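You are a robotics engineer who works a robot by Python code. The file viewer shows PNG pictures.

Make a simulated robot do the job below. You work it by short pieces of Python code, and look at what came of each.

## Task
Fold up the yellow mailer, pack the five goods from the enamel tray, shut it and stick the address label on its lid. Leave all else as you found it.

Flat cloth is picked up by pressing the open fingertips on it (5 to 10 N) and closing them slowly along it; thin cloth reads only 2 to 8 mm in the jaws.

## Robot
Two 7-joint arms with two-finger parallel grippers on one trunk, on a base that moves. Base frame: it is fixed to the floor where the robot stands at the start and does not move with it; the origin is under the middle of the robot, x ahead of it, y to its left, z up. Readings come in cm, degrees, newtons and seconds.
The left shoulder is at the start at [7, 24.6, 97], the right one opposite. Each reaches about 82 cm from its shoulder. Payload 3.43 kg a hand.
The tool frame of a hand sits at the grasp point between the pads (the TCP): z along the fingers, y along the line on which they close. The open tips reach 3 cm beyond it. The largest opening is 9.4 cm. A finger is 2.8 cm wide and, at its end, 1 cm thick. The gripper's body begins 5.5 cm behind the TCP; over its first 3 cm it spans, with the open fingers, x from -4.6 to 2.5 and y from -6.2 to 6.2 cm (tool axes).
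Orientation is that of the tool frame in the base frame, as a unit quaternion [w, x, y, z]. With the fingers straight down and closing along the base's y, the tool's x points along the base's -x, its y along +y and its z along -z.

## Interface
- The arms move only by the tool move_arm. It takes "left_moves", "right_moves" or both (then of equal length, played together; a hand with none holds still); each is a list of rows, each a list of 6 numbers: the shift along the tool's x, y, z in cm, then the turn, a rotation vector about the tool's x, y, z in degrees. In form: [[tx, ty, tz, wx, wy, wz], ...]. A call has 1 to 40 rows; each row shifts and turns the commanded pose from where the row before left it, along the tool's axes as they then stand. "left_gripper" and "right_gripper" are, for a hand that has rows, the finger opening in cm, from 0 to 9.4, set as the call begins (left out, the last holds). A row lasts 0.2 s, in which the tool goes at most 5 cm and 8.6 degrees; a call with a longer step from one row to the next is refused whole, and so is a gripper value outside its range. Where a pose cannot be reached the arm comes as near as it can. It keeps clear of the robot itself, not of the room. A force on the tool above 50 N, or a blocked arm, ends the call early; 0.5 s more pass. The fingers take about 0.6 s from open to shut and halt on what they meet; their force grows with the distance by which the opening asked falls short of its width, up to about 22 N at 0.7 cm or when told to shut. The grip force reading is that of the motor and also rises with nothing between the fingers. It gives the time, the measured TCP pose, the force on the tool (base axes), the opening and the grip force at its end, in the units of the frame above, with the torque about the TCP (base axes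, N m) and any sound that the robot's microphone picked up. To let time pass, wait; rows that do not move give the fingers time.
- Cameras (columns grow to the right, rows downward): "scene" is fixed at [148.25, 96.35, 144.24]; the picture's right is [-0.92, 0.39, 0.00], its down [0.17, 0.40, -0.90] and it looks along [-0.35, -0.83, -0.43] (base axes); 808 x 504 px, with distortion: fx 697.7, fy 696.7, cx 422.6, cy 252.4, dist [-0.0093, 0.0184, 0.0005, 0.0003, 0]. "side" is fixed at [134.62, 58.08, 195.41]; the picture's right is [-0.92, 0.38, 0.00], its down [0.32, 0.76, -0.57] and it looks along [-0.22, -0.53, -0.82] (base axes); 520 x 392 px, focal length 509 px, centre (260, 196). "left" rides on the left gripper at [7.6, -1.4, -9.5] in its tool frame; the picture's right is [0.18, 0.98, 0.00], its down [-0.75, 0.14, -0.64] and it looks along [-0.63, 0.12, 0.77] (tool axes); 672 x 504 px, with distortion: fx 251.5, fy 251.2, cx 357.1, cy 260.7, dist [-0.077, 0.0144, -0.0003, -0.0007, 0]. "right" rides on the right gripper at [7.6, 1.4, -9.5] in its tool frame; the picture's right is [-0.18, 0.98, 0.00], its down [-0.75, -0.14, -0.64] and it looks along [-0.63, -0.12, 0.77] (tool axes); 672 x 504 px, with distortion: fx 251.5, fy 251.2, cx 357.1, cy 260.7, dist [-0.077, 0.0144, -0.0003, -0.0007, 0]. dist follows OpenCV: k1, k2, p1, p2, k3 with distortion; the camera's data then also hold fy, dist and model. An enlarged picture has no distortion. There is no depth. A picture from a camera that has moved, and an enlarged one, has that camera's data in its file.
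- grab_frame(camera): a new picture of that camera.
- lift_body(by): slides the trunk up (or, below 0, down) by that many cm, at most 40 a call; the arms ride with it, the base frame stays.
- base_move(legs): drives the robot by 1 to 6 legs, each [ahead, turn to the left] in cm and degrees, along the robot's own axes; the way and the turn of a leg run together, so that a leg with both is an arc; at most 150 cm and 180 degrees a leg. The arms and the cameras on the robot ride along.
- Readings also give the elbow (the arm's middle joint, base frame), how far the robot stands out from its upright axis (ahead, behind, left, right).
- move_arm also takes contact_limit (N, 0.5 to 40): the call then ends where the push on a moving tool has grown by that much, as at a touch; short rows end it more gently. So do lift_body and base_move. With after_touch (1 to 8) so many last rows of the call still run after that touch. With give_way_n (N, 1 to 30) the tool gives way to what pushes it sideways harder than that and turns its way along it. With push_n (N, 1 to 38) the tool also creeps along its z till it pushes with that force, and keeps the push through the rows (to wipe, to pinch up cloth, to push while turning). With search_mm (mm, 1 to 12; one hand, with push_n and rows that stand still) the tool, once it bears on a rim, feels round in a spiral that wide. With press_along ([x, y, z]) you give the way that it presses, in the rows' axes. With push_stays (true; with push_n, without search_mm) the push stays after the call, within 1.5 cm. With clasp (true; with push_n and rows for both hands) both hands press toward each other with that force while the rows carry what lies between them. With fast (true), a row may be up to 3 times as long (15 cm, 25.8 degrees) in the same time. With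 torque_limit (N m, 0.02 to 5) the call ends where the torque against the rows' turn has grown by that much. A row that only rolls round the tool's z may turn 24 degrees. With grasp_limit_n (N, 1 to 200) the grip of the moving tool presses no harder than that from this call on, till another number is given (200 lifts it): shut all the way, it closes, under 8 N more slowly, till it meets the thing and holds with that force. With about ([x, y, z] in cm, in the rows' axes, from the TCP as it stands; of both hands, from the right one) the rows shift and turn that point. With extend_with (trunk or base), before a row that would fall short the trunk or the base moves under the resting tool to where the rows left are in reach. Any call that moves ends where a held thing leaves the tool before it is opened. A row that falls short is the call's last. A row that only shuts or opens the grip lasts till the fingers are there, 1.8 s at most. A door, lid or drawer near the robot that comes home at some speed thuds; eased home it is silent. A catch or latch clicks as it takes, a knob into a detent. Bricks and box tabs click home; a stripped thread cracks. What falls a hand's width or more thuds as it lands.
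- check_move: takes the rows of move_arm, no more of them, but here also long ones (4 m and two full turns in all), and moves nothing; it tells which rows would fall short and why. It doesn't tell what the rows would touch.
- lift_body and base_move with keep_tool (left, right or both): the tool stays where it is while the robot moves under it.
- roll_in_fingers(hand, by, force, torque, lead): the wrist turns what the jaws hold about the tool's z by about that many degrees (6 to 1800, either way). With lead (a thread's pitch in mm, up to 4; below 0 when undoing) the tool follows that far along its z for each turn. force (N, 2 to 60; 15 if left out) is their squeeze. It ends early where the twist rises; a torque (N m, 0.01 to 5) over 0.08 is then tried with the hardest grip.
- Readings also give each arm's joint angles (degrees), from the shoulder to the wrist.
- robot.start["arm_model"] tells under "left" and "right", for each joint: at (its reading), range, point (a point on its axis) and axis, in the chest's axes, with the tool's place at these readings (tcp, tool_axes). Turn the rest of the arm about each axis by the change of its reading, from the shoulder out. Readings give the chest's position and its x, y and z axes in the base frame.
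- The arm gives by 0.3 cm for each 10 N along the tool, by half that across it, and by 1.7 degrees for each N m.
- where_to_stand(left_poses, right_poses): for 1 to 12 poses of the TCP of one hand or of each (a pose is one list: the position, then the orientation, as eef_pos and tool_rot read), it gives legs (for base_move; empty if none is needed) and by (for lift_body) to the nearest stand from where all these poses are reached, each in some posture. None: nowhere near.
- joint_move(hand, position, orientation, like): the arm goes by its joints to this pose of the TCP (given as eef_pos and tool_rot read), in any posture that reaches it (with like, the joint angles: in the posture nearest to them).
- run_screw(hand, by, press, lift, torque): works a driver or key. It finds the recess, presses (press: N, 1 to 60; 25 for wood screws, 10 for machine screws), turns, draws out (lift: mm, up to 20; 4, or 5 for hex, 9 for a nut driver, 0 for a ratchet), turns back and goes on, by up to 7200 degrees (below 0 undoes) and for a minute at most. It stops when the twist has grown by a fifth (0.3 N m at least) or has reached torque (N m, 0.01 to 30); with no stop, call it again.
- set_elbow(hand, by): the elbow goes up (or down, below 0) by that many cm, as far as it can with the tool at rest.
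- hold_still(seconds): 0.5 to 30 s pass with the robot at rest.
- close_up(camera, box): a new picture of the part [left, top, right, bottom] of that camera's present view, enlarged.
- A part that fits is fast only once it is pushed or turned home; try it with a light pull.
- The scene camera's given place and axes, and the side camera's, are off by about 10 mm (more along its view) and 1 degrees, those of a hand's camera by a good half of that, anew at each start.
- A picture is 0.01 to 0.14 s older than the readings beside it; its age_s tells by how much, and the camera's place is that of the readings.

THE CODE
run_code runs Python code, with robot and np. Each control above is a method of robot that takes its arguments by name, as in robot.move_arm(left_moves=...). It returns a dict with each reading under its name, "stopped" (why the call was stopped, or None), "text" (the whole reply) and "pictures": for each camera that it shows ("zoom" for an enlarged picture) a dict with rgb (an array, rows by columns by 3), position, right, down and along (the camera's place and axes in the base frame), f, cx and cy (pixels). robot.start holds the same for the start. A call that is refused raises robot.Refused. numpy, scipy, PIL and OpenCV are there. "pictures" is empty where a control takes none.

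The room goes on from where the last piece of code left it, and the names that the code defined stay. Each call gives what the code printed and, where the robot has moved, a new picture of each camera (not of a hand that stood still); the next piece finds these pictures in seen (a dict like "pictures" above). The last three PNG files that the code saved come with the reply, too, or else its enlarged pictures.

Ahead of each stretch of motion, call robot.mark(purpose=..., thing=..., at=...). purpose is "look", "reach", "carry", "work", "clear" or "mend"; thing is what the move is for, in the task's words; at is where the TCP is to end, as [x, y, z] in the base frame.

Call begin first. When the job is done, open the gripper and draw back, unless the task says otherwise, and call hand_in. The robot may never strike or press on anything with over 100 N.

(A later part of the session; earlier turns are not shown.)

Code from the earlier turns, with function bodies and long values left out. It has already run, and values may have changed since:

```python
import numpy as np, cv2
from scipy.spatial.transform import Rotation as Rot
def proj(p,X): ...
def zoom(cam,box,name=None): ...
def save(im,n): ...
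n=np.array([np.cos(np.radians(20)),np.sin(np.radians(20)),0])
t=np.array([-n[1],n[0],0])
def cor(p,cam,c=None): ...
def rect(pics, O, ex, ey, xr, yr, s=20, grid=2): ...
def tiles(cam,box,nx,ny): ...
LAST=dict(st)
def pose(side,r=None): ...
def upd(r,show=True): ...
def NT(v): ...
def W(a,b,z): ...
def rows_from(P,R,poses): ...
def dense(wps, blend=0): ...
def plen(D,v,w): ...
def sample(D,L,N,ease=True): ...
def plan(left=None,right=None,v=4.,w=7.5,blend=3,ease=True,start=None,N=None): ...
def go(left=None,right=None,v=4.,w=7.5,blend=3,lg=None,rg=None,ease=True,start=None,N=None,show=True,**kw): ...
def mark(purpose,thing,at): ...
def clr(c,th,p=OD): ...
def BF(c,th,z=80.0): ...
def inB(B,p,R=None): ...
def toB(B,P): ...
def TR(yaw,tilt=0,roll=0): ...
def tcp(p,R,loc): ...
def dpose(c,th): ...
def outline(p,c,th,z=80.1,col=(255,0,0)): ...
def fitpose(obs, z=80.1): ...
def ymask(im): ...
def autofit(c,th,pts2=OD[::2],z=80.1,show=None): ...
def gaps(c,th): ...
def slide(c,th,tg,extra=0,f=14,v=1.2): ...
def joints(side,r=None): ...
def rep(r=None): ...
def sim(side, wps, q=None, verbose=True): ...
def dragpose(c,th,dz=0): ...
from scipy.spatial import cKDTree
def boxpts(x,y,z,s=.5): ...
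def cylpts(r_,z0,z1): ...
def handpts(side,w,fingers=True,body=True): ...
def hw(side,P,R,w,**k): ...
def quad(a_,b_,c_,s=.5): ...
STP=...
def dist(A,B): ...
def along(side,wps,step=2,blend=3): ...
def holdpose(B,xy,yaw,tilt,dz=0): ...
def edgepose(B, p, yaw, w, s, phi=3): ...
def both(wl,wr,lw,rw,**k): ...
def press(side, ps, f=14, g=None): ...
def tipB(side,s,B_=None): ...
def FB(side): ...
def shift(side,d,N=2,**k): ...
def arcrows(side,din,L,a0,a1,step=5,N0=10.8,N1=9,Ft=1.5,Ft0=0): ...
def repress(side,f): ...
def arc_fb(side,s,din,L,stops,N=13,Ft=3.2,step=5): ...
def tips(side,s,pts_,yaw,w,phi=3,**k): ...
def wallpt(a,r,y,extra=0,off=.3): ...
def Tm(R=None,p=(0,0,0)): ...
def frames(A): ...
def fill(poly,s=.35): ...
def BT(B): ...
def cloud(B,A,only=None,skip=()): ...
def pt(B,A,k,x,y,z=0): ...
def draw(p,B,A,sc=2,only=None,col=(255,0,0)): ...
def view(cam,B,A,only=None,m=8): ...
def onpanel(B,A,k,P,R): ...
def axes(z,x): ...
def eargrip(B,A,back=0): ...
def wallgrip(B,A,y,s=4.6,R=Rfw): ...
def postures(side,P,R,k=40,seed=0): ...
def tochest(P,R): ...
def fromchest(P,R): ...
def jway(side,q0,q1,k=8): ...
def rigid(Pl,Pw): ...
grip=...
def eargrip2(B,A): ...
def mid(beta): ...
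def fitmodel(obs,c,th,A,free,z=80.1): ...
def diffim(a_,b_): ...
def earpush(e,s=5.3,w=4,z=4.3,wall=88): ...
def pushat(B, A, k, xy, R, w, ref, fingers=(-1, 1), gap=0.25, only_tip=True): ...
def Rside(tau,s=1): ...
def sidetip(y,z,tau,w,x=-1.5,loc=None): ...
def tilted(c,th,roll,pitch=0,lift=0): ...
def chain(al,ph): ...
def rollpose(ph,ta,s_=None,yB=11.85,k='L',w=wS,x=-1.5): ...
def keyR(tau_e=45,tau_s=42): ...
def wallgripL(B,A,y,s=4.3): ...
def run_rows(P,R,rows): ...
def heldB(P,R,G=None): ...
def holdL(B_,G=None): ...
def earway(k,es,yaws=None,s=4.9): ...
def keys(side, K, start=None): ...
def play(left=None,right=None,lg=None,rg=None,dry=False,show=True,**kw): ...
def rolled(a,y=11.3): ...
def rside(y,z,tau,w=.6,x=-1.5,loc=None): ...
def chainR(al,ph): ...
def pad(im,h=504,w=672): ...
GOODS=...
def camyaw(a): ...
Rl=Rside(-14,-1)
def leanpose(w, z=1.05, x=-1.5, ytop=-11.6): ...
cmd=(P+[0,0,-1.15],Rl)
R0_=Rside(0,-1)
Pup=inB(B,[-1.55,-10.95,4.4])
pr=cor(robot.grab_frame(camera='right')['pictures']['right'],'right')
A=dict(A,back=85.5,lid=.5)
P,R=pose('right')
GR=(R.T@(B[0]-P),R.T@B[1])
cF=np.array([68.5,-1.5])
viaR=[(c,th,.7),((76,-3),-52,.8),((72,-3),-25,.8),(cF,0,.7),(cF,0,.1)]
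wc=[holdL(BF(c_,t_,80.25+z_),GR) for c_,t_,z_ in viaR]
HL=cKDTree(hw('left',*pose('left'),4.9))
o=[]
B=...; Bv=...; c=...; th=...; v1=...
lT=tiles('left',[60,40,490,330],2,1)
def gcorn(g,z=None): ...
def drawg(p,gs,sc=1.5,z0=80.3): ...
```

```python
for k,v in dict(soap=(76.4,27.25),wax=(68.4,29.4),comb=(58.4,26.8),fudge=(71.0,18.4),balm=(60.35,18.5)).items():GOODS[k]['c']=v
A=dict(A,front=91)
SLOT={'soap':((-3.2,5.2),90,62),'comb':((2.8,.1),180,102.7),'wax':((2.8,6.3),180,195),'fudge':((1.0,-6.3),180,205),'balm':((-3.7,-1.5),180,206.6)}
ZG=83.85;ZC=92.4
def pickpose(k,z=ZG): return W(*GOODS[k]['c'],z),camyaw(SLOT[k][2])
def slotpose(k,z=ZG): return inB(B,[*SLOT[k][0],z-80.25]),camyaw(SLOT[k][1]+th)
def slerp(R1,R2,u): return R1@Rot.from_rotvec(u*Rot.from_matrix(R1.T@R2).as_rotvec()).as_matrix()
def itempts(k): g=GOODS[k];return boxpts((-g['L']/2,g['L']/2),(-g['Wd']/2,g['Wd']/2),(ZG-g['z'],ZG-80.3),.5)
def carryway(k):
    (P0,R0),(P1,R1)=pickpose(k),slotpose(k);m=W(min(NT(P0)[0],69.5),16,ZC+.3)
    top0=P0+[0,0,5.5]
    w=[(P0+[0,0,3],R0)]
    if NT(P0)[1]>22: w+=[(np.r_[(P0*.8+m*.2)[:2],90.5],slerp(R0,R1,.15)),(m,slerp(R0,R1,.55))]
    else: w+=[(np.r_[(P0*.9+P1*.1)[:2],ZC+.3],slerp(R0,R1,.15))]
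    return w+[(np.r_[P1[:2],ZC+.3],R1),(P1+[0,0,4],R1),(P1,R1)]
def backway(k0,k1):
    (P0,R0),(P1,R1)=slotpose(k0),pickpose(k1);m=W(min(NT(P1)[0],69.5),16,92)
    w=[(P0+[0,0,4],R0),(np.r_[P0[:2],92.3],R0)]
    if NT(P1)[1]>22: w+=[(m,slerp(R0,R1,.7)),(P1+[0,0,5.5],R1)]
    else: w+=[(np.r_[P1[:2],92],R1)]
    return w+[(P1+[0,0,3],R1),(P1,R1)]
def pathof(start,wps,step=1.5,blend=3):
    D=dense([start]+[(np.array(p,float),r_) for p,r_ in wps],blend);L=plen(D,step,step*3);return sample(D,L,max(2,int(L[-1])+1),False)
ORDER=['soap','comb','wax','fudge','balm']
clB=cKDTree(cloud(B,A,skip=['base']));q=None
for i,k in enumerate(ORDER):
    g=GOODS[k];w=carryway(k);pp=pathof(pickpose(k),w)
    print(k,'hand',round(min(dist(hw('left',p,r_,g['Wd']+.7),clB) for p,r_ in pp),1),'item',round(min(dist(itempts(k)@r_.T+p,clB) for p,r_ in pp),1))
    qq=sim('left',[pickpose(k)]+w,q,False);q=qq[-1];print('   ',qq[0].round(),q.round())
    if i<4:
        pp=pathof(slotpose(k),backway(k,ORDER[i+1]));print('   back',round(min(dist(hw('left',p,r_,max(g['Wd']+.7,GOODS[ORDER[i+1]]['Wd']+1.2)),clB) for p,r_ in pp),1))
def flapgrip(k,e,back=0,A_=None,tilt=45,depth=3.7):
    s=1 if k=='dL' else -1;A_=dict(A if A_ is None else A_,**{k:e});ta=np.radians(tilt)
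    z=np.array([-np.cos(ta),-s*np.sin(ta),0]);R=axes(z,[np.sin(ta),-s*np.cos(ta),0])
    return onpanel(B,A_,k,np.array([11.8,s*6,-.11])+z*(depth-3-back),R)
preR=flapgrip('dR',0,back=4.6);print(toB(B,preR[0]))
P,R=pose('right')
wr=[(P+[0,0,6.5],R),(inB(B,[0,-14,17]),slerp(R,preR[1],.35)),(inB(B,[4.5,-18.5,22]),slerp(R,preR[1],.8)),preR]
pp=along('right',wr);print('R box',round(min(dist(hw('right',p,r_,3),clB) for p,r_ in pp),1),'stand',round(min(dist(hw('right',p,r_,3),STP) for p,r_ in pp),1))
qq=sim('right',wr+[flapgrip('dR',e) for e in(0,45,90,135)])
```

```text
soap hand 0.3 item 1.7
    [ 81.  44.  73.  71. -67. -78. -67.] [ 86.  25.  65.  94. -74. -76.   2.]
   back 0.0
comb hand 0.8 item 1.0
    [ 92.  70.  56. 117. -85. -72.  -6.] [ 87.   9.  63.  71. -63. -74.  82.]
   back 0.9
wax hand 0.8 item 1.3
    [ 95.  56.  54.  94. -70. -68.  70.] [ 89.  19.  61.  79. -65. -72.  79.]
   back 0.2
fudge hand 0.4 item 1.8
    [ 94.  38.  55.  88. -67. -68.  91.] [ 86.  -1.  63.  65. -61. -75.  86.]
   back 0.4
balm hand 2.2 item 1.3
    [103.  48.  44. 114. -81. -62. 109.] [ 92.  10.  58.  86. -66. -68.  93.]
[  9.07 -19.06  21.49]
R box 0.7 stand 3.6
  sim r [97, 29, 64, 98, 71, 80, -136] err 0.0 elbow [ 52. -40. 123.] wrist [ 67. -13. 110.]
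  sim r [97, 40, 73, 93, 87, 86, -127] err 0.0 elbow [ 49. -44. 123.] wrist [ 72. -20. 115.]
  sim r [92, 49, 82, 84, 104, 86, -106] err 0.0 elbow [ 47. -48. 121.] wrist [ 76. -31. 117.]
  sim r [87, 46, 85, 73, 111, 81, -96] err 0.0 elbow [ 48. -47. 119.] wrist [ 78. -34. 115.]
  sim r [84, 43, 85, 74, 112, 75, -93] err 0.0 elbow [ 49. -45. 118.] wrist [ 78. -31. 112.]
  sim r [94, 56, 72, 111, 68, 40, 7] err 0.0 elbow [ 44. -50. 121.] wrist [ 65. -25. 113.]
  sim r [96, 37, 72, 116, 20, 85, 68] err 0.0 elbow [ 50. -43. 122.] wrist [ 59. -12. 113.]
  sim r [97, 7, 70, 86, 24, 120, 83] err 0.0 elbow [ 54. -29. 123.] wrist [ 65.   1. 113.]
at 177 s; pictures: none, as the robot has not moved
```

```python
SLOT={'soap':((-2.9,5.8),90,62),'fudge':((-2.0,-6.2),180,205),'balm':((-3.7,-.7),180,206.6),'wax':((3.0,6.4),180,195),'comb':((2.9,-.1),180,102.7)}
ORDER=['soap','fudge','balm','wax','comb'];REL={'soap':4.8,'fudge':4.6,'balm':4.1,'wax':3.3,'comb':6.3};q=None
for i,k in enumerate(ORDER):
    g=GOODS[k];w=carryway(k);pp=pathof(pickpose(k),w)
    print(k,'hand',round(min(dist(hw('left',p,r_,g['Wd']),clB) for p,r_ in pp),1),'item',round(min(dist(itempts(k)@r_.T+p,clB) for p,r_ in pp),1))
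    if i<4:
        pp=pathof(slotpose(k),backway(k,ORDER[i+1]));print('   back',[round(dist(hw('left',p,r_,REL[k]),clB),1) for p,r_ in pp][::2])
for tilt in(30,35):
    o=[]
    for e in(0,20,45,90,110,130):
        p,r_=flapgrip('dR',e,tilt=tilt);h=hw('right',p,r_,.7)
        o.append((e,round(dist(h,STP),1),round(dist(h,cloud(B,A,only=['lid','tuck'])),1)))
    print(tilt,o)
preR=flapgrip('dR',0,back=4.4,tilt=35);print(toB(B,preR[0]))
P,R=pose('right')
wr=[(P+[0,0,6.5],R),(inB(B,[-.5,-13,17]),slerp(R,preR[1],.35)),(inB(B,[3.5,-17,22.5]),slerp(R,preR[1],.8)),preR]
pp=along('right',wr);print('R box',[round(dist(hw('right',p,r_,3),clB),1) for p,r_ in pp],'stand',round(min(dist(hw('right',p,r_,3),STP) for p,r_ in pp),1))
qq=sim('right',wr+[flapgrip('dR',e,tilt=35) for e in(0,45,90,135)])
```

```text
soap hand 1.0 item 1.4
   back [0.5, 1.0, 1.5, 2.5, 1.9, 1.8, 1.8, 1.8, 1.8, 1.7, 1.7, 1.8, 2.5, 2.5, 2.8, 2.5, 2.2, 2.1]
fudge hand 0.9 item 1.4
   back [0.5, 0.8, 1.7, 3.8, 3.1, 2.5, 2.1, 1.7, 2.1, 1.7, 2.5, 4.5, 4.5, 4.5]
balm hand 2.2 item 1.3
   back [2.2, 2.3, 2.6, 3.5, 3.0, 1.8, 2.3, 1.7, 2.6, 4.8, 6.1, 7.6, 9.7, 11.6, 12.0]
wax hand 0.6 item 1.1
   back [0.7, 0.9, 1.3, 1.9, 1.8, 1.8, 1.7, 2.2, 4.8, 7.5, 10.2, 12.9, 13.8, 13.0]
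comb hand 0.7 item 0.9
30 [(0, 7.9, 3.0), (20, 6.3, 3.0), (45, 7.6, 3.0), (90, 14.2, 3.0), (110, 17.0, 2.4), (130, 19.8, 1.6)]
35 [(0, 7.5, 2.8), (20, 4.9, 2.8), (45, 6.6, 2.8), (90, 14.1, 2.8), (110, 17.1, 2.2), (130, 20.0, 1.4)]
[  9.09 -18.42  21.77]
R box [1.0, 1.0, 0.9, 1.9, 2.9, 4.0, 4.2, 4.2, 4.4, 4.4, 4.6, 4.1, 3.7, 3.3, 3.3, 2.5, 1.0, 0.5, 1.6] stand 5.7
  sim r [97, 29, 64, 98, 71, 80, -136] err 0.0 elbow [ 52. -40. 123.] wrist [ 67. -13. 110.]
  sim r [98, 38, 72, 95, 83, 86, -122] err 0.0 elbow [ 50. -43. 123.] wrist [ 71. -18. 116.]
  sim r [96, 47, 80, 88, 96, 86, -98] err 0.0 elbow [ 47. -47. 122.] wrist [ 74. -28. 119.]
  sim r [91, 43, 83, 74, 102, 84, -89] err 0.0 elbow [ 49. -46. 121.] wrist [ 79. -31. 118.]
  sim r [88, 40, 83, 74, 102, 78, -87] err 0.0 elbow [ 49. -44. 119.] wrist [ 78. -28. 114.]
  sim r [94, 52, 76, 107, 70, 54, -1] err 0.0 elbow [ 46. -49. 121.] wrist [ 67. -24. 115.]
  sim r [98, 35, 72, 112, 36, 83, 61] err 0.0 elbow [ 50. -42. 123.] wrist [ 62. -12. 115.]
  sim r [98, 10, 71, 85, 36, 112, 84] err 0.0 elbow [ 54. -30. 124.] wrist [ 67.  -0. 115.]
at 177 s; pictures: none, as the robot has not moved
```

```python
TILT=30
preR=flapgrip('dR',0,back=4.4,tilt=TILT)
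P,R=pose('right')
wr=[(P+[0,0,6.5],R),(inB(B,[-.5,-13,17]),slerp(R,preR[1],.35)),(inB(B,[4,-17.5,24]),slerp(R,preR[1],.8)),preR]
pp=along('right',wr);m_=[round(dist(hw('right',p,r_,3),clB),1) for p,r_ in pp];print(m_)
Pk,Rk_=pickpose('soap')
mark('reach','honey soap',Pk)
go(left=[(Pk+[0,0,3],Rk_),(Pk,Rk_)],right=wr,lg=5.0,rg=3.0)
print(NT(pose('left')[0]-Pk))
F0=np.array(LAST['left_ft_force'])
```

```text
[1.0, 1.0, 0.9, 1.9, 2.9, 4.0, 4.3, 4.3, 4.5, 4.5, 4.6, 4.0, 3.6, 3.6, 3.2, 2.6, 1.5, 1.0, 1.6]
t 180.2 stopped: None
  L NT [76.31 27.14 83.79] F [-0.59  0.43  0.5 ] w 4.94 g 0.1 q [81, 44, 73, 72, -67, -78, -67]
  R NT [ 77.6  -19.62 101.78] F [-1.17  0.    0.3 ] w 3.02 g 0.0 q [94, 41, 80, 74, 99, 85, -88]
[-0.09 -0.11 -0.06]
at 180 s; pictures: scene, right, left, side
```

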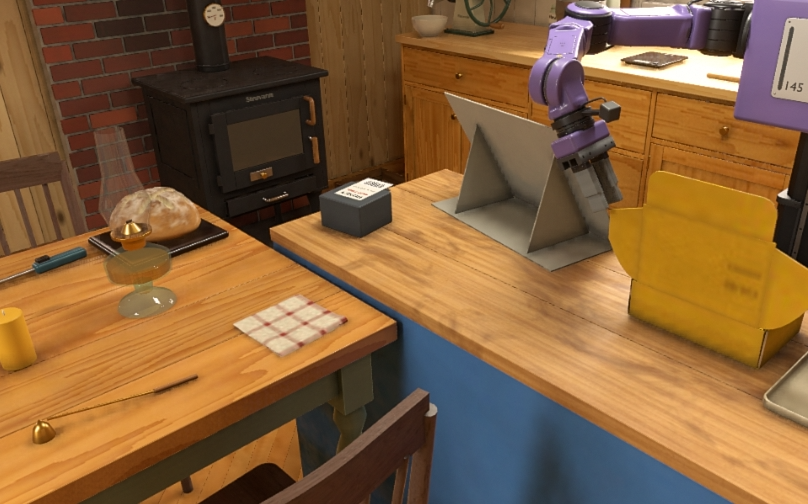

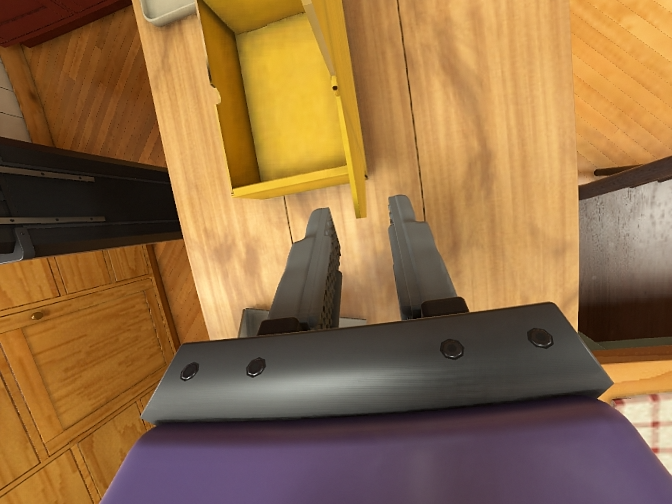

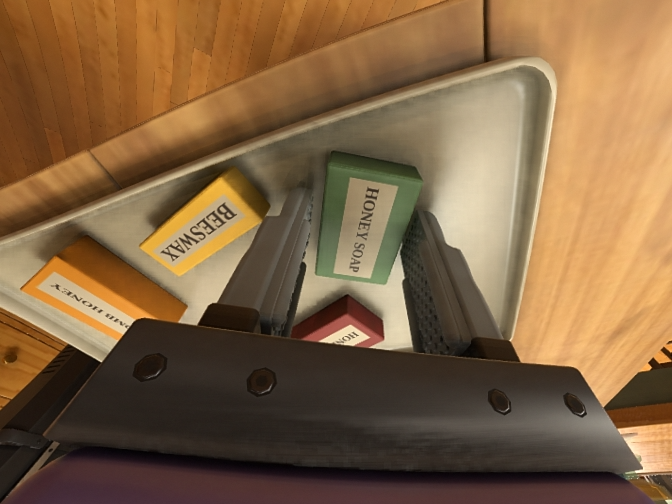

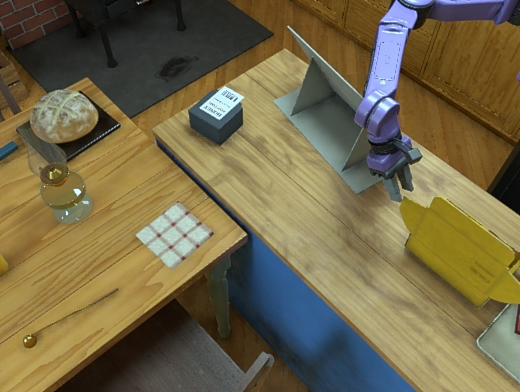

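```python
def inbox(name='a.png',extra=None):
    p=cor(zoom('right',[170,0,450,230]),'right');im=draw(p,Bv,A,sc=1.5,only=['base','front','s1L','s1R','dR']);save(im,name);return p
inbox('a.png')
grip('left',0,grasp_limit_n=12)
k='soap'
if abs(LAST['left_gripper_width']-GOODS[k]['Wd'])<.5:
    w=carryway(k);w=w[:-2]+[(w[-1][0]+[0,0,4],w[-1][1]),(w[-1][0]+[0,0,1.5],w[-1][1])]
    mark('carry','honey soap',slotpose(k)[0]);go(left=w)
    print(toB(B,pose('left')[0]));inbox('b.png')
```

```text
t 181.3 stopped: None
  L NT [76.25 27.19 83.96] F [0.29 0.21 0.4 ] w 3.96 g 11.3 q [81, 44, 73, 72, -67, -78, -67]
  R NT [ 77.62 -19.62 101.75] F [ 1.05  0.26 -0.1 ] w 3.02 g 0.0 q [94, 41, 80, 74, 99, 85, -88]
  ! left_mean force: [0.08, 0.08, -0.01]
  ! right_mean force: [0.02, -0.09, 0.11]
t 184.0 stopped: None
  L NT [65.61  4.1  85.21] F [ 0.83  0.23 -0.9 ] w 3.97 g 11.2 q [89, 26, 65, 95, -72, -76, 1]
  R NT [ 77.62 -19.63 101.75] F [ 0.37 -0.45 -0.6 ] w 3.02 g 0.0 q [93, 41, 81, 74, 98, 86, -87]
[-2.98  5.64  4.96]
at 184 s; pictures: scene, left, side, a.png, b.png
```

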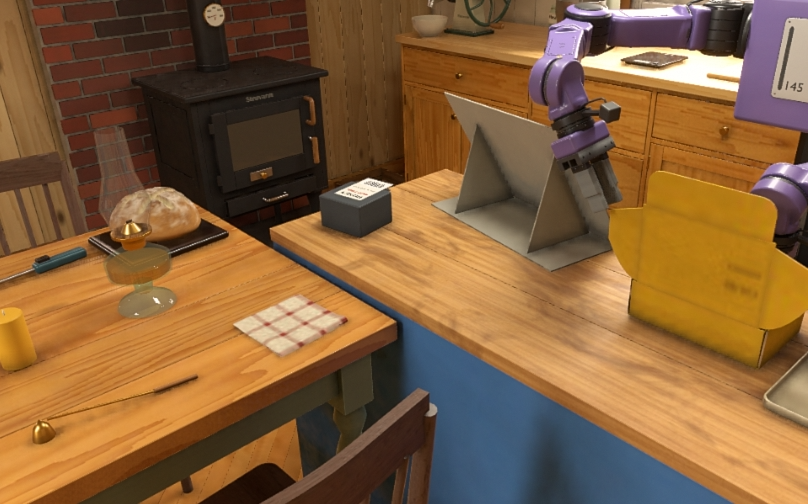

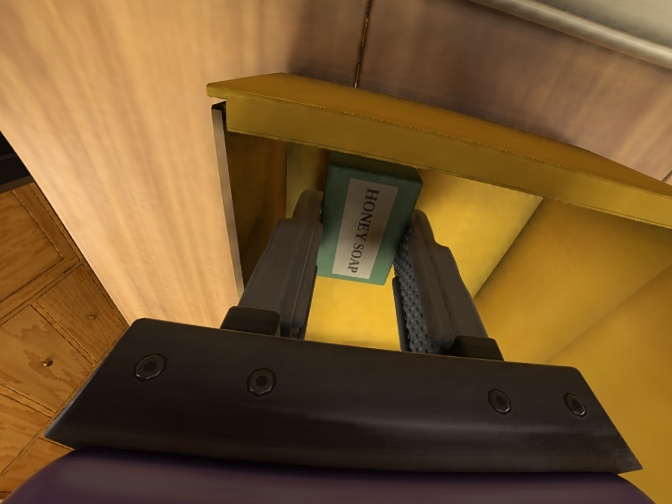

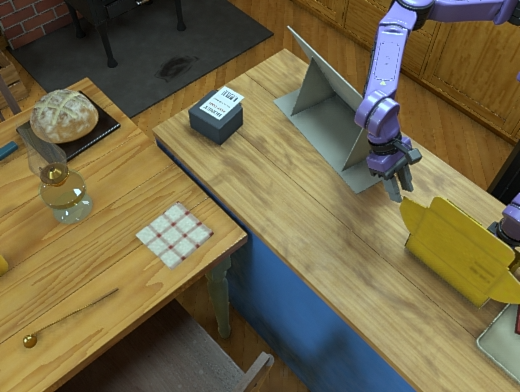

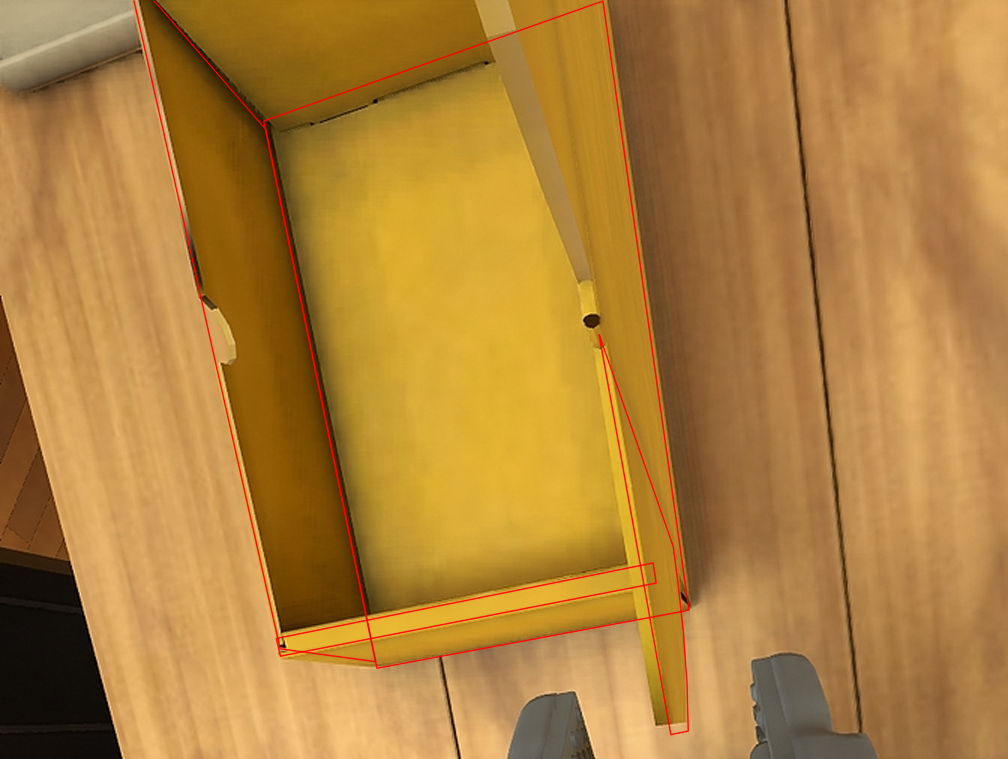

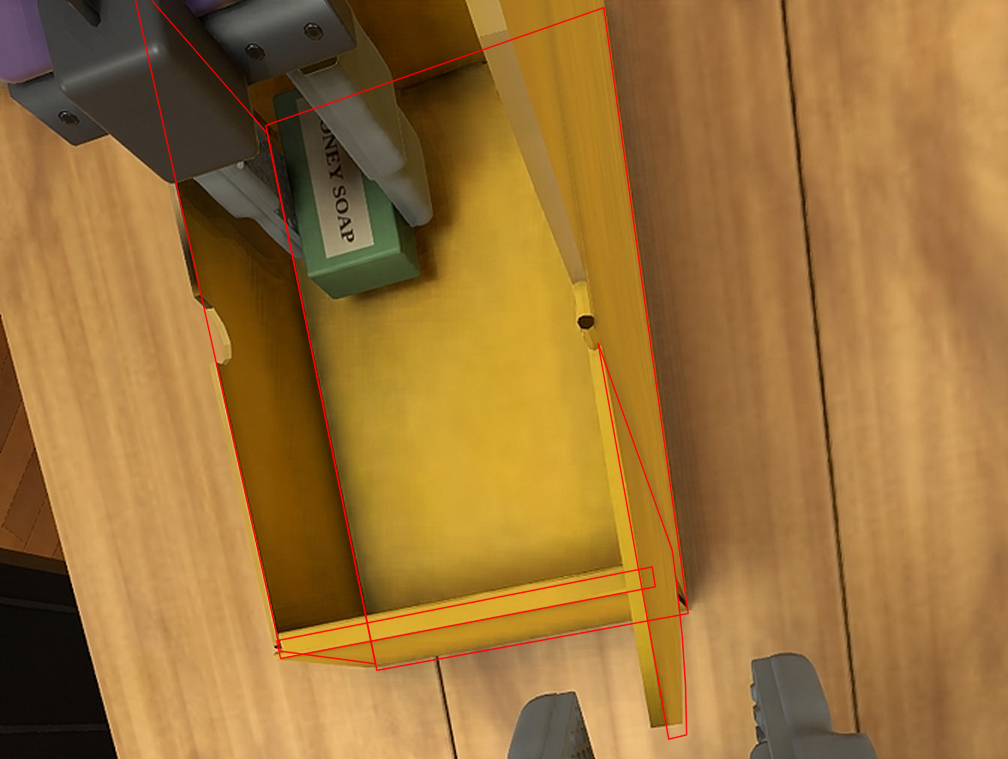

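```python
k='soap';P1,R1=slotpose(k,83.92)
go(left=[(P1+B[1]@[.1,0,0],R1)],N=2)
if LAST['left_ft_force'][2]<8:
    mark('reach','honey fudge',pickpose('fudge')[0])
    P,R=pose('left');w=backway('soap','fudge');w[0]=(P+[0,0,4],R);w[1]=(np.r_[P[:2],92.3],R)
    a=plan(left=w);a['left_moves']=[[0]*6]+a['left_moves']
    upd(robot.move_arm(**a,left_gripper=4.9))
    print(NT(pose('left')[0]-pickpose('fudge')[0]));inbox('b.png')
```

```text
t 184.9 stopped: None
  L NT [65.93  4.33 83.86] F [-0.02  0.54 -1.6 ] w 3.97 g 10.3 q [86, 26, 66, 93, -75, -76, 1]
  R NT [ 77.62 -19.63 101.73] F [ 0.19 -0.07  0.5 ] w 3.02 g 0.2 q [93, 41, 81, 74, 98, 85, -88]
t 189.7 stopped: None
  L NT [71.01 18.52 84.03] F [-0.18  0.38 -0.3 ] w 4.95 g 0.0 q [97, 37, 50, 89, -64, -65, 90]
  R NT [ 77.61 -19.63 101.79] F [ 0.67 -0.78  0.9 ] w 3.02 g 0.0 q [93, 41, 81, 74, 98, 86, -87]
[0.01 0.12 0.18]
at 190 s; pictures: scene, left, side, b.png
```

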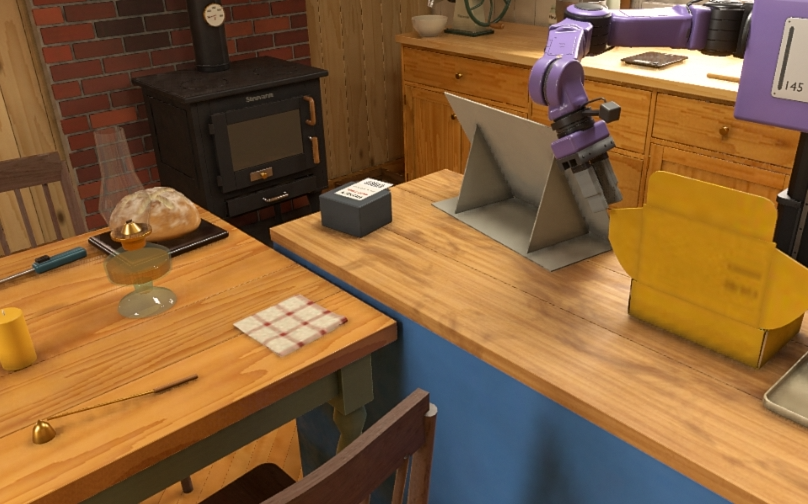

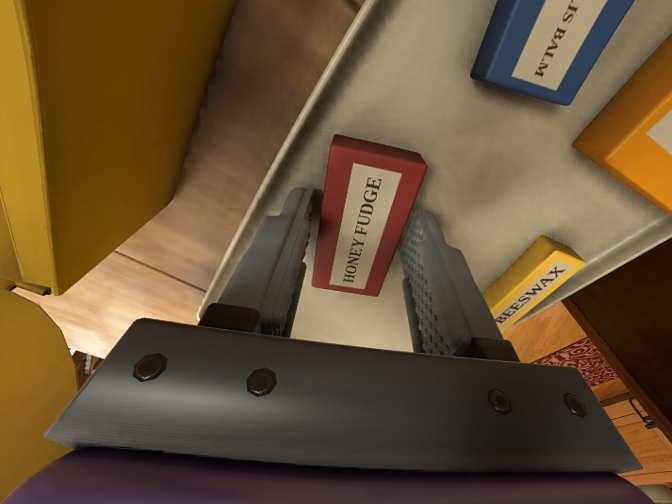

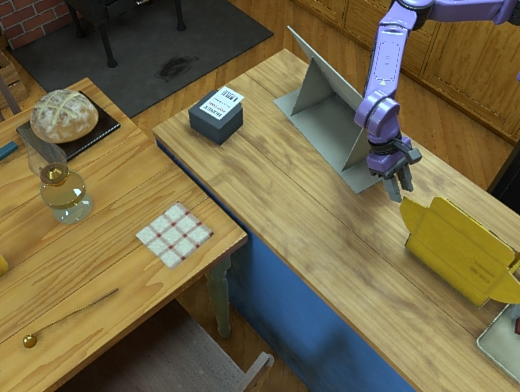

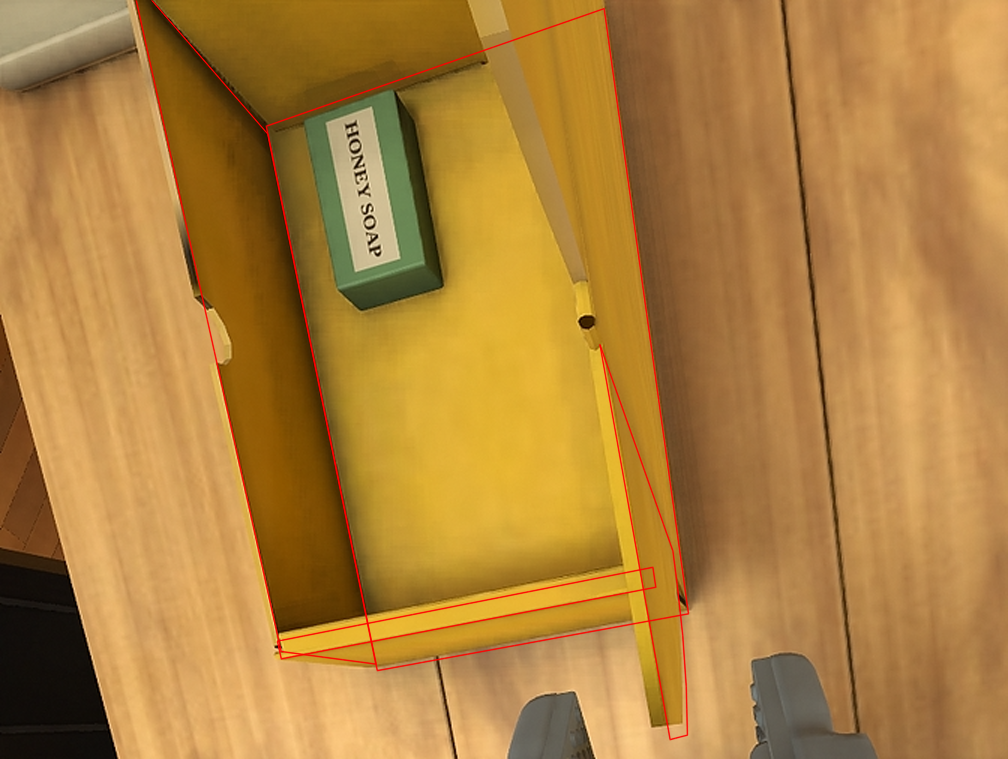

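```python
def pack(k,name):
    grip('left',0,show=False) if False else upd(robot.move_arm(left_moves=[[0]*6],left_gripper=0),False)
    wd=LAST['left_gripper_width'];zg=pose('left')[0][2];print(k,'width',wd,'grip',LAST['left_grasp_force'],'z',zg)
    if abs(wd-GOODS[k]['Wd'])>.5:return False
    w=carryway(k);P,R=pose('left');w[0]=(P+[0,0,3],R);w[-1]=slotpose(k,zg-.22)
    mark('carry',name,w[-1][0]);go(left=w)
    print('at',toB(B,pose('left')[0]).round(2),'aim',toB(B,w[-1][0]).round(2));return True
def nextgood(k0,k1,name,opening):
    mark('reach',name,pickpose(k1)[0])
    P,R=pose('left');w=backway(k0,k1);w[0]=(P+[0,0,4],R);w[1]=(np.r_[P[:2],92.3],R)
    a=plan(left=w);a['left_moves']=[[0]*6]+a['left_moves']
    upd(robot.move_arm(**a,left_gripper=opening));print(NT(pose('left')[0]-pickpose(k1)[0]))
pack('fudge','honey fudge');inbox('b.png')
```

```text
fudge width 3.93 grip 10.8 z 84.01
t 193.5 stopped: None
  L NT [66.63 -7.94 83.93] F [ 0.93 -0.66  5.  ] w 3.93 g 10.2 q [92, 0, 57, 75, -59, -69, 90]
  R NT [ 77.56 -19.63 101.81] F [-0.13 -0.06  0.3 ] w 3.02 g 0.0 q [94, 41, 81, 74, 98, 86, -87]
at [-1.9  -6.39  3.68] aim [-2.   -6.2   3.54]
at 193 s; pictures: scene, left, side, b.png
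```

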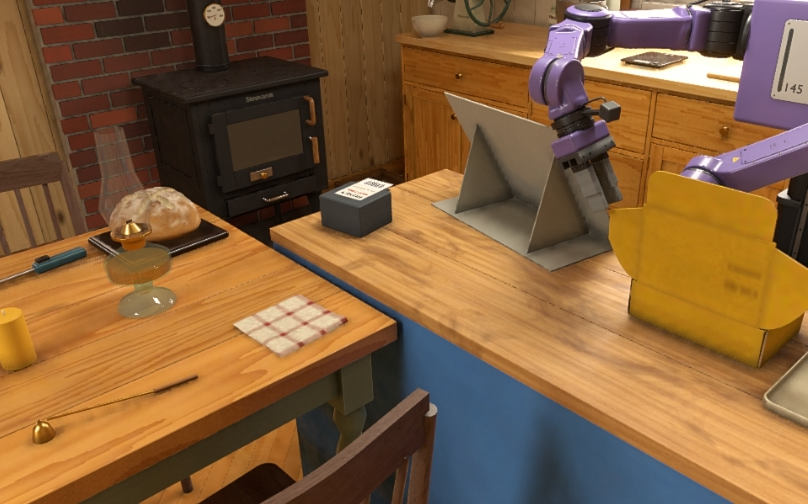

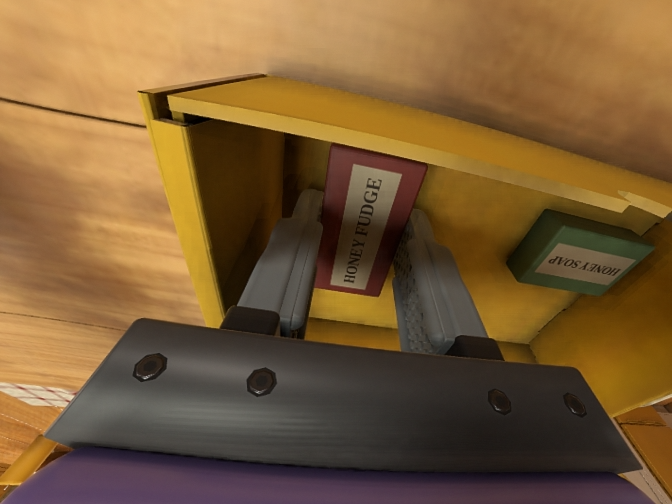

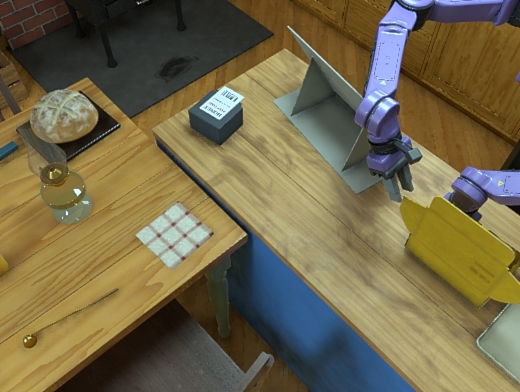

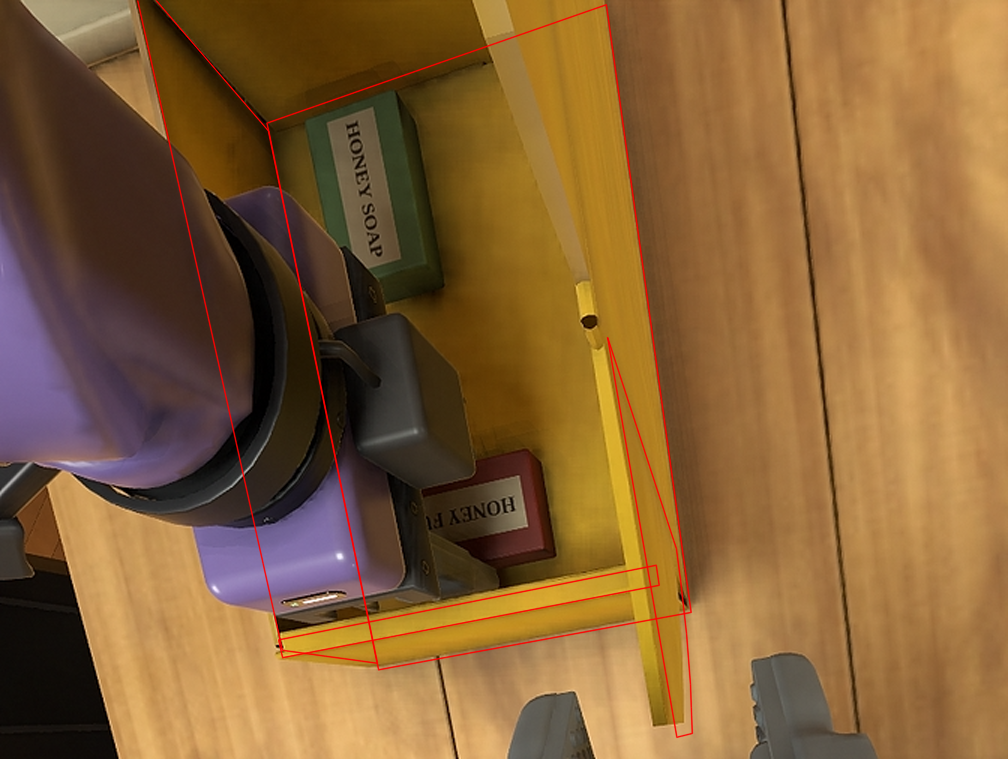

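```python
nextgood('fudge','balm','propolis balm',4.6);inbox('b.png')
```

```text
t 197.3 stopped: None
  L NT [59.99 18.72 83.5 ] F [-0.49  0.71 -0.6 ] w 4.56 g 0.1 q [107, 45, 38, 114, -80, -58, 108]
  R NT [ 77.6  -19.62 101.78] F [-0.48 -0.15 -0.1 ] w 3.02 g 0.0 q [93, 41, 81, 74, 98, 86, -87]
[-0.36  0.22 -0.35]
at 197 s; pictures: scene, left, side, b.png
```

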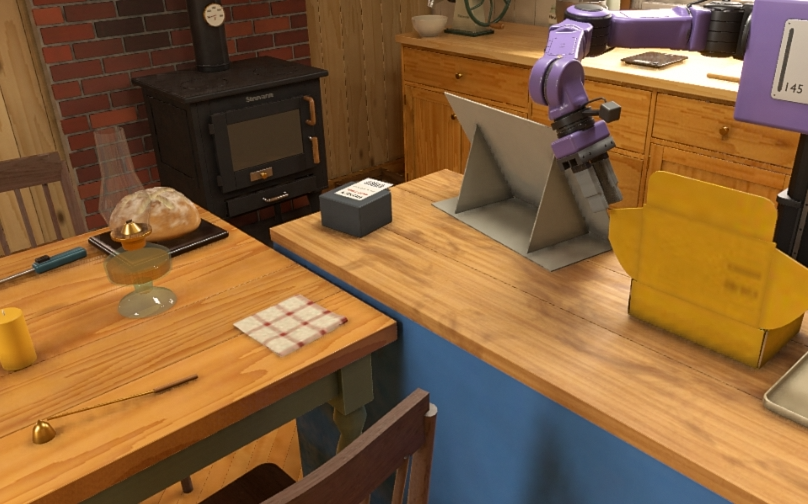

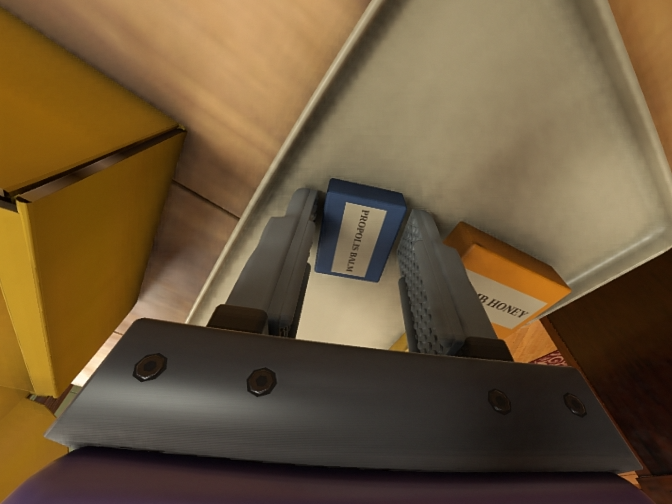

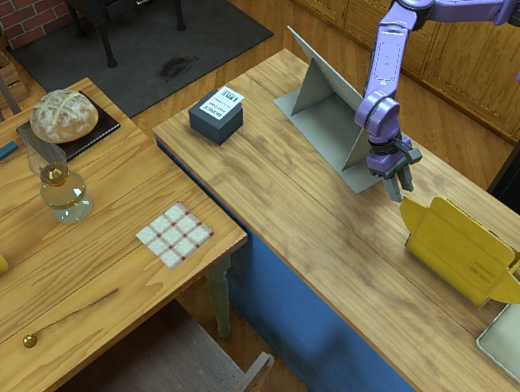

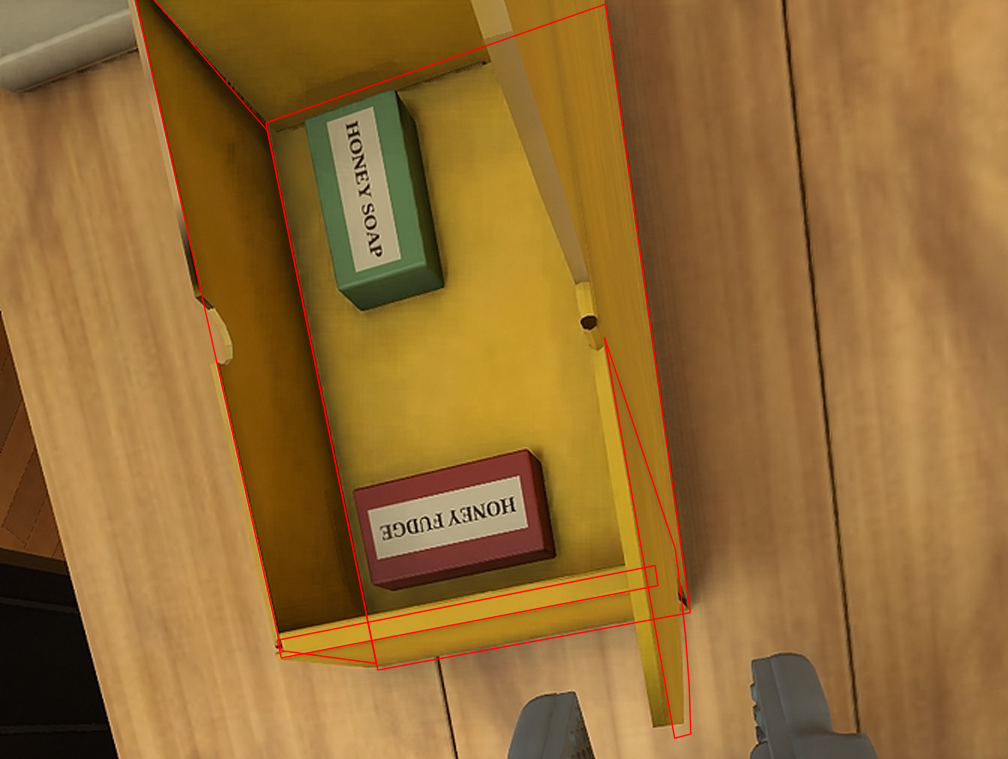

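```python
CMD={s:pose(s) for s in('left','right')}
def unloaded(side):
    P,R=pose(side);F=np.array(LAST[side+'_ft_force'],float)
    if np.linalg.norm(F)<2:return P,R
    f=R.T@F;return P-R@(f*np.array([.04,.04,.035])),R
def mv(show=True,**a):
    r=upd(robot.move_arm(**a),show)
    for s in('left','right'):
        P,R=CMD[s]
        if s+'_moves' in a:P,R=run_rows(P,R,np.array(a[s+'_moves'],float))[-1]
        Pm,Rm=unloaded(s);u=1 if (r.get('stopped') or np.linalg.norm(Pm-P)>1.2) else .35
        CMD[s]=(P+u*(Pm-P),slerp(R,Rm,u))
    return r
def go(left=None,right=None,v=4.,w=7.5,blend=3,lg=None,rg=None,ease=True,start=None,N=None,show=True,wait=0,**kw):
    a=plan(left,right,v,w,blend,ease,dict(CMD,**(start or {})),N)
    if start:CMD.update(start)
    for k in a:a[k]=[[0]*6]*wait+a[k]
    if lg is not None:a['left_gripper']=lg
    if rg is not None:a['right_gripper']=rg
    return mv(show,**a,**kw)
def grip(side,w,N=1,show=True,**k): return mv(show,**{side+'_moves':[[0]*6]*N,side+'_gripper':w},**k)
def shift(side,d,N=2,**k):
    P,R=CMD[side];return mv(**{side+'_moves':[[float(x) for x in R.T@np.array(d)/N]+[0,0,0]]*N},**k)
def play(left=None,right=None,lg=None,rg=None,dry=False,show=True,**kw):
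    a={};Nn=max(len(x) for x in(left,right) if x)
    for s,ps in(('left',left),('right',right)):
        if ps: a[s+'_moves']=rows_from(*CMD[s],list(ps)+[ps[-1]]*(Nn-len(ps)))
    mx={s:(float(round(max(np.linalg.norm(r[:3]) for r in v),1)),float(round(max(np.linalg.norm(r[3:]) for r in v),1))) for s,v in a.items()}
    if dry: print(Nn,mx,robot.check_move(**a)['text']);return
    if lg is not None:a['left_gripper']=lg
    if rg is not None:a['right_gripper']=rg
    return mv(show,**a,**kw)
def pack(k,name):
    grip('left',0,show=False)
    wd=LAST['left_gripper_width'];P,R=CMD['left'];zg=P[2];print(k,'width',wd,'grip',LAST['left_grasp_force'],'z',zg)
    if abs(wd-GOODS[k]['Wd'])>.5:return False
    w=carryway(k);w[0]=(P+[0,0,3],R);w[-1]=slotpose(k,zg-.12)
    mark('carry',name,w[-1][0]);go(left=w)
    print('at',toB(B,pose('left')[0]).round(2),'aim',toB(B,w[-1][0]).round(2));return True
def nextgood(k0,k1,name,opening):
    mark('reach',name,pickpose(k1)[0])
    P,R=CMD['left'];w=backway(k0,k1);w[0]=(P+[0,0,4],R);w[1]=(np.r_[P[:2],92.3],R)
    go(left=w,lg=opening,wait=1);print(NT(pose('left')[0]-pickpose(k1)[0]))
SLOT['balm']=((-3.9,-.7),180,206.6)
pack('balm','propolis balm');inbox('b.png')
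```

```text
balm width 3.53 grip 11.1 z 83.493
t 201.0 stopped: None
  L NT [64.7  -2.17 83.7 ] F [-0.03  0.22 -0.9 ] w 3.51 g 10.6 q [96, 10, 54, 89, -65, -65, 92]
  R NT [ 77.6  -19.64 101.77] F [ 0.68 -0.46  0.8 ] w 3.02 g 0.0 q [94, 41, 81, 74, 98, 86, -87]
at [-3.86 -0.63  3.45] aim [-3.9  -0.7   3.12]
at 201 s; pictures: scene, left, side, b.png
```

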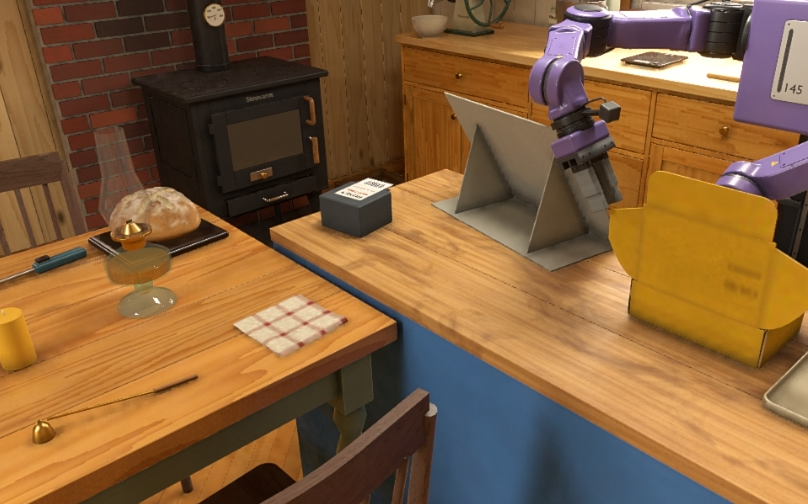

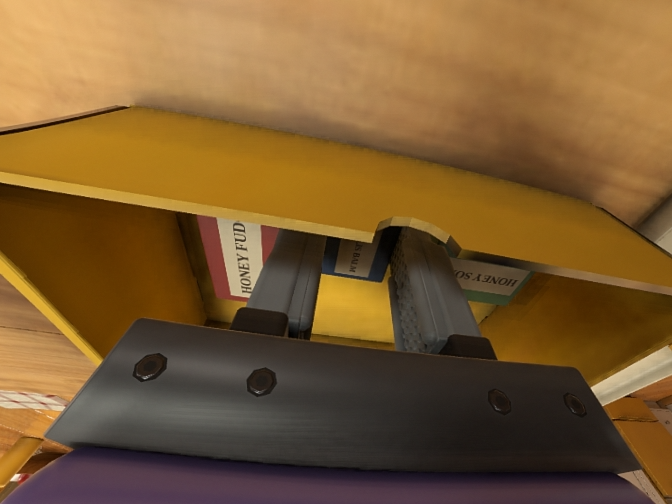

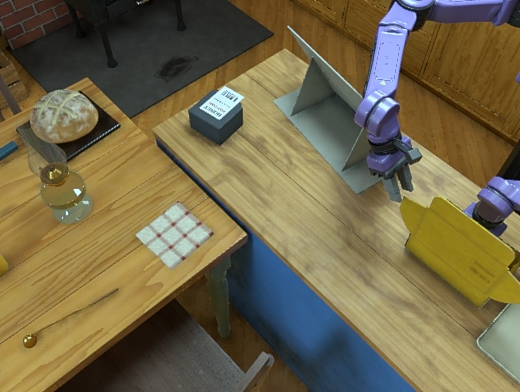

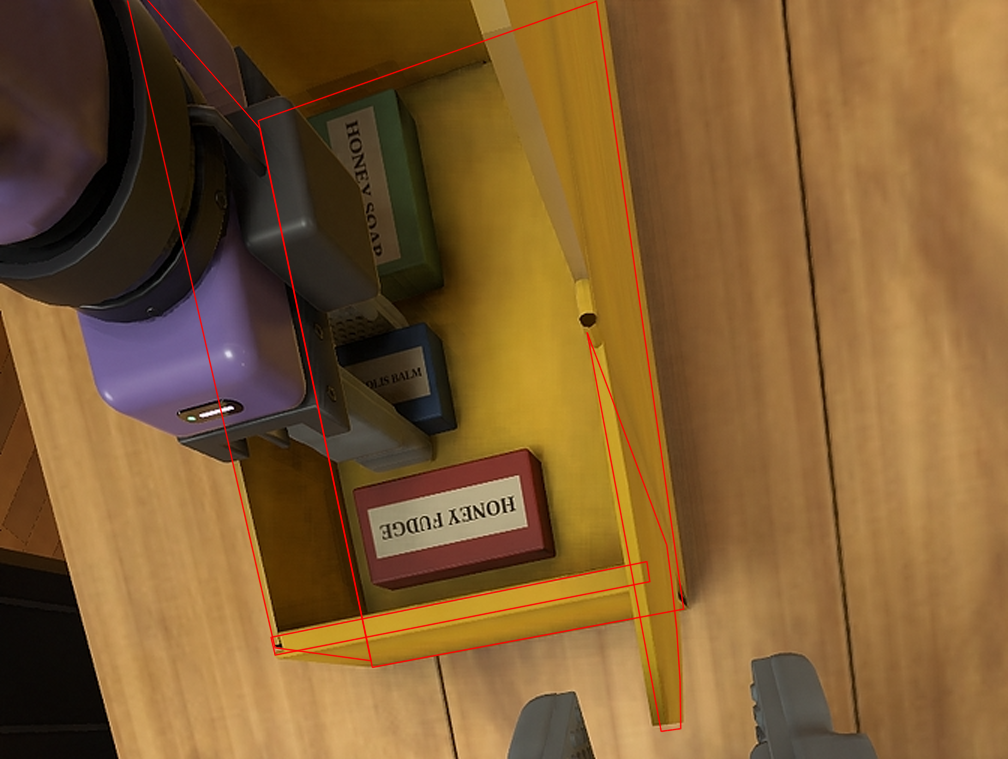

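```python
OFF={'wax':(-1.7,-.4)}   # grip offset along and across the item
def pickpose(k,z=ZG):
    g=GOODS[k];a=np.radians(g['a']);o=OFF.get(k,(0,0));cc=np.array(g['c'])+o[0]*np.array([np.cos(a),np.sin(a)])+o[1]*np.array([-np.sin(a),np.cos(a)])
    return W(*cc,z+(.1 if k=='wax' else 0)),camyaw(SLOT[k][2])
SLOT['wax']=((3.3-1.7,6.4),180,195)
P,R=CMD['left'];k0,k1='balm','wax'
mark('reach','beeswax',pickpose(k1)[0])
w=backway(k0,k1);w[0]=(P+[0,0,4],R);w[1]=(np.r_[P[:2],92.3],R);w=w[:-1]+[(w[-1][0]+[0,0,1.9],w[-1][1])]
a=plan(left=w,start=CMD);a['left_moves']=[[0,0,.15,0,0,0],[0,0,-.15,0,0,0]]+a['left_moves']
mv(**a,left_gripper=4.15);print(NT(pose('left')[0]-pickpose(k1)[0]))
p=cor(zoom('right',[170,0,450,230]),'right');save(rect([p],inB(B,[0,0,2]),B[1][:,0],B[1][:,1],(-9,9),(-12,12),s=36,grid=1),'b.png')
p=cor(zoom('left',[200,60,520,300]),'left');save(drawg(p,[GOODS['wax']]),'a.png')
```

```text
t 204.4 stopped: None
  L NT [67.02 28.43 86.13] F [0.77 0.36 1.6 ] w 4.12 g 0.0 q [106, 56, 44, 100, -68, -67, 73]
  R NT [ 77.6  -19.64 101.78] F [-0.73  0.05  0.4 ] w 3.02 g 0.0 q [94, 41, 81, 74, 98, 86, -87]
[ 0.16 -0.14  2.18]
at 204 s; pictures: scene, left, side, b.png, a.png
```

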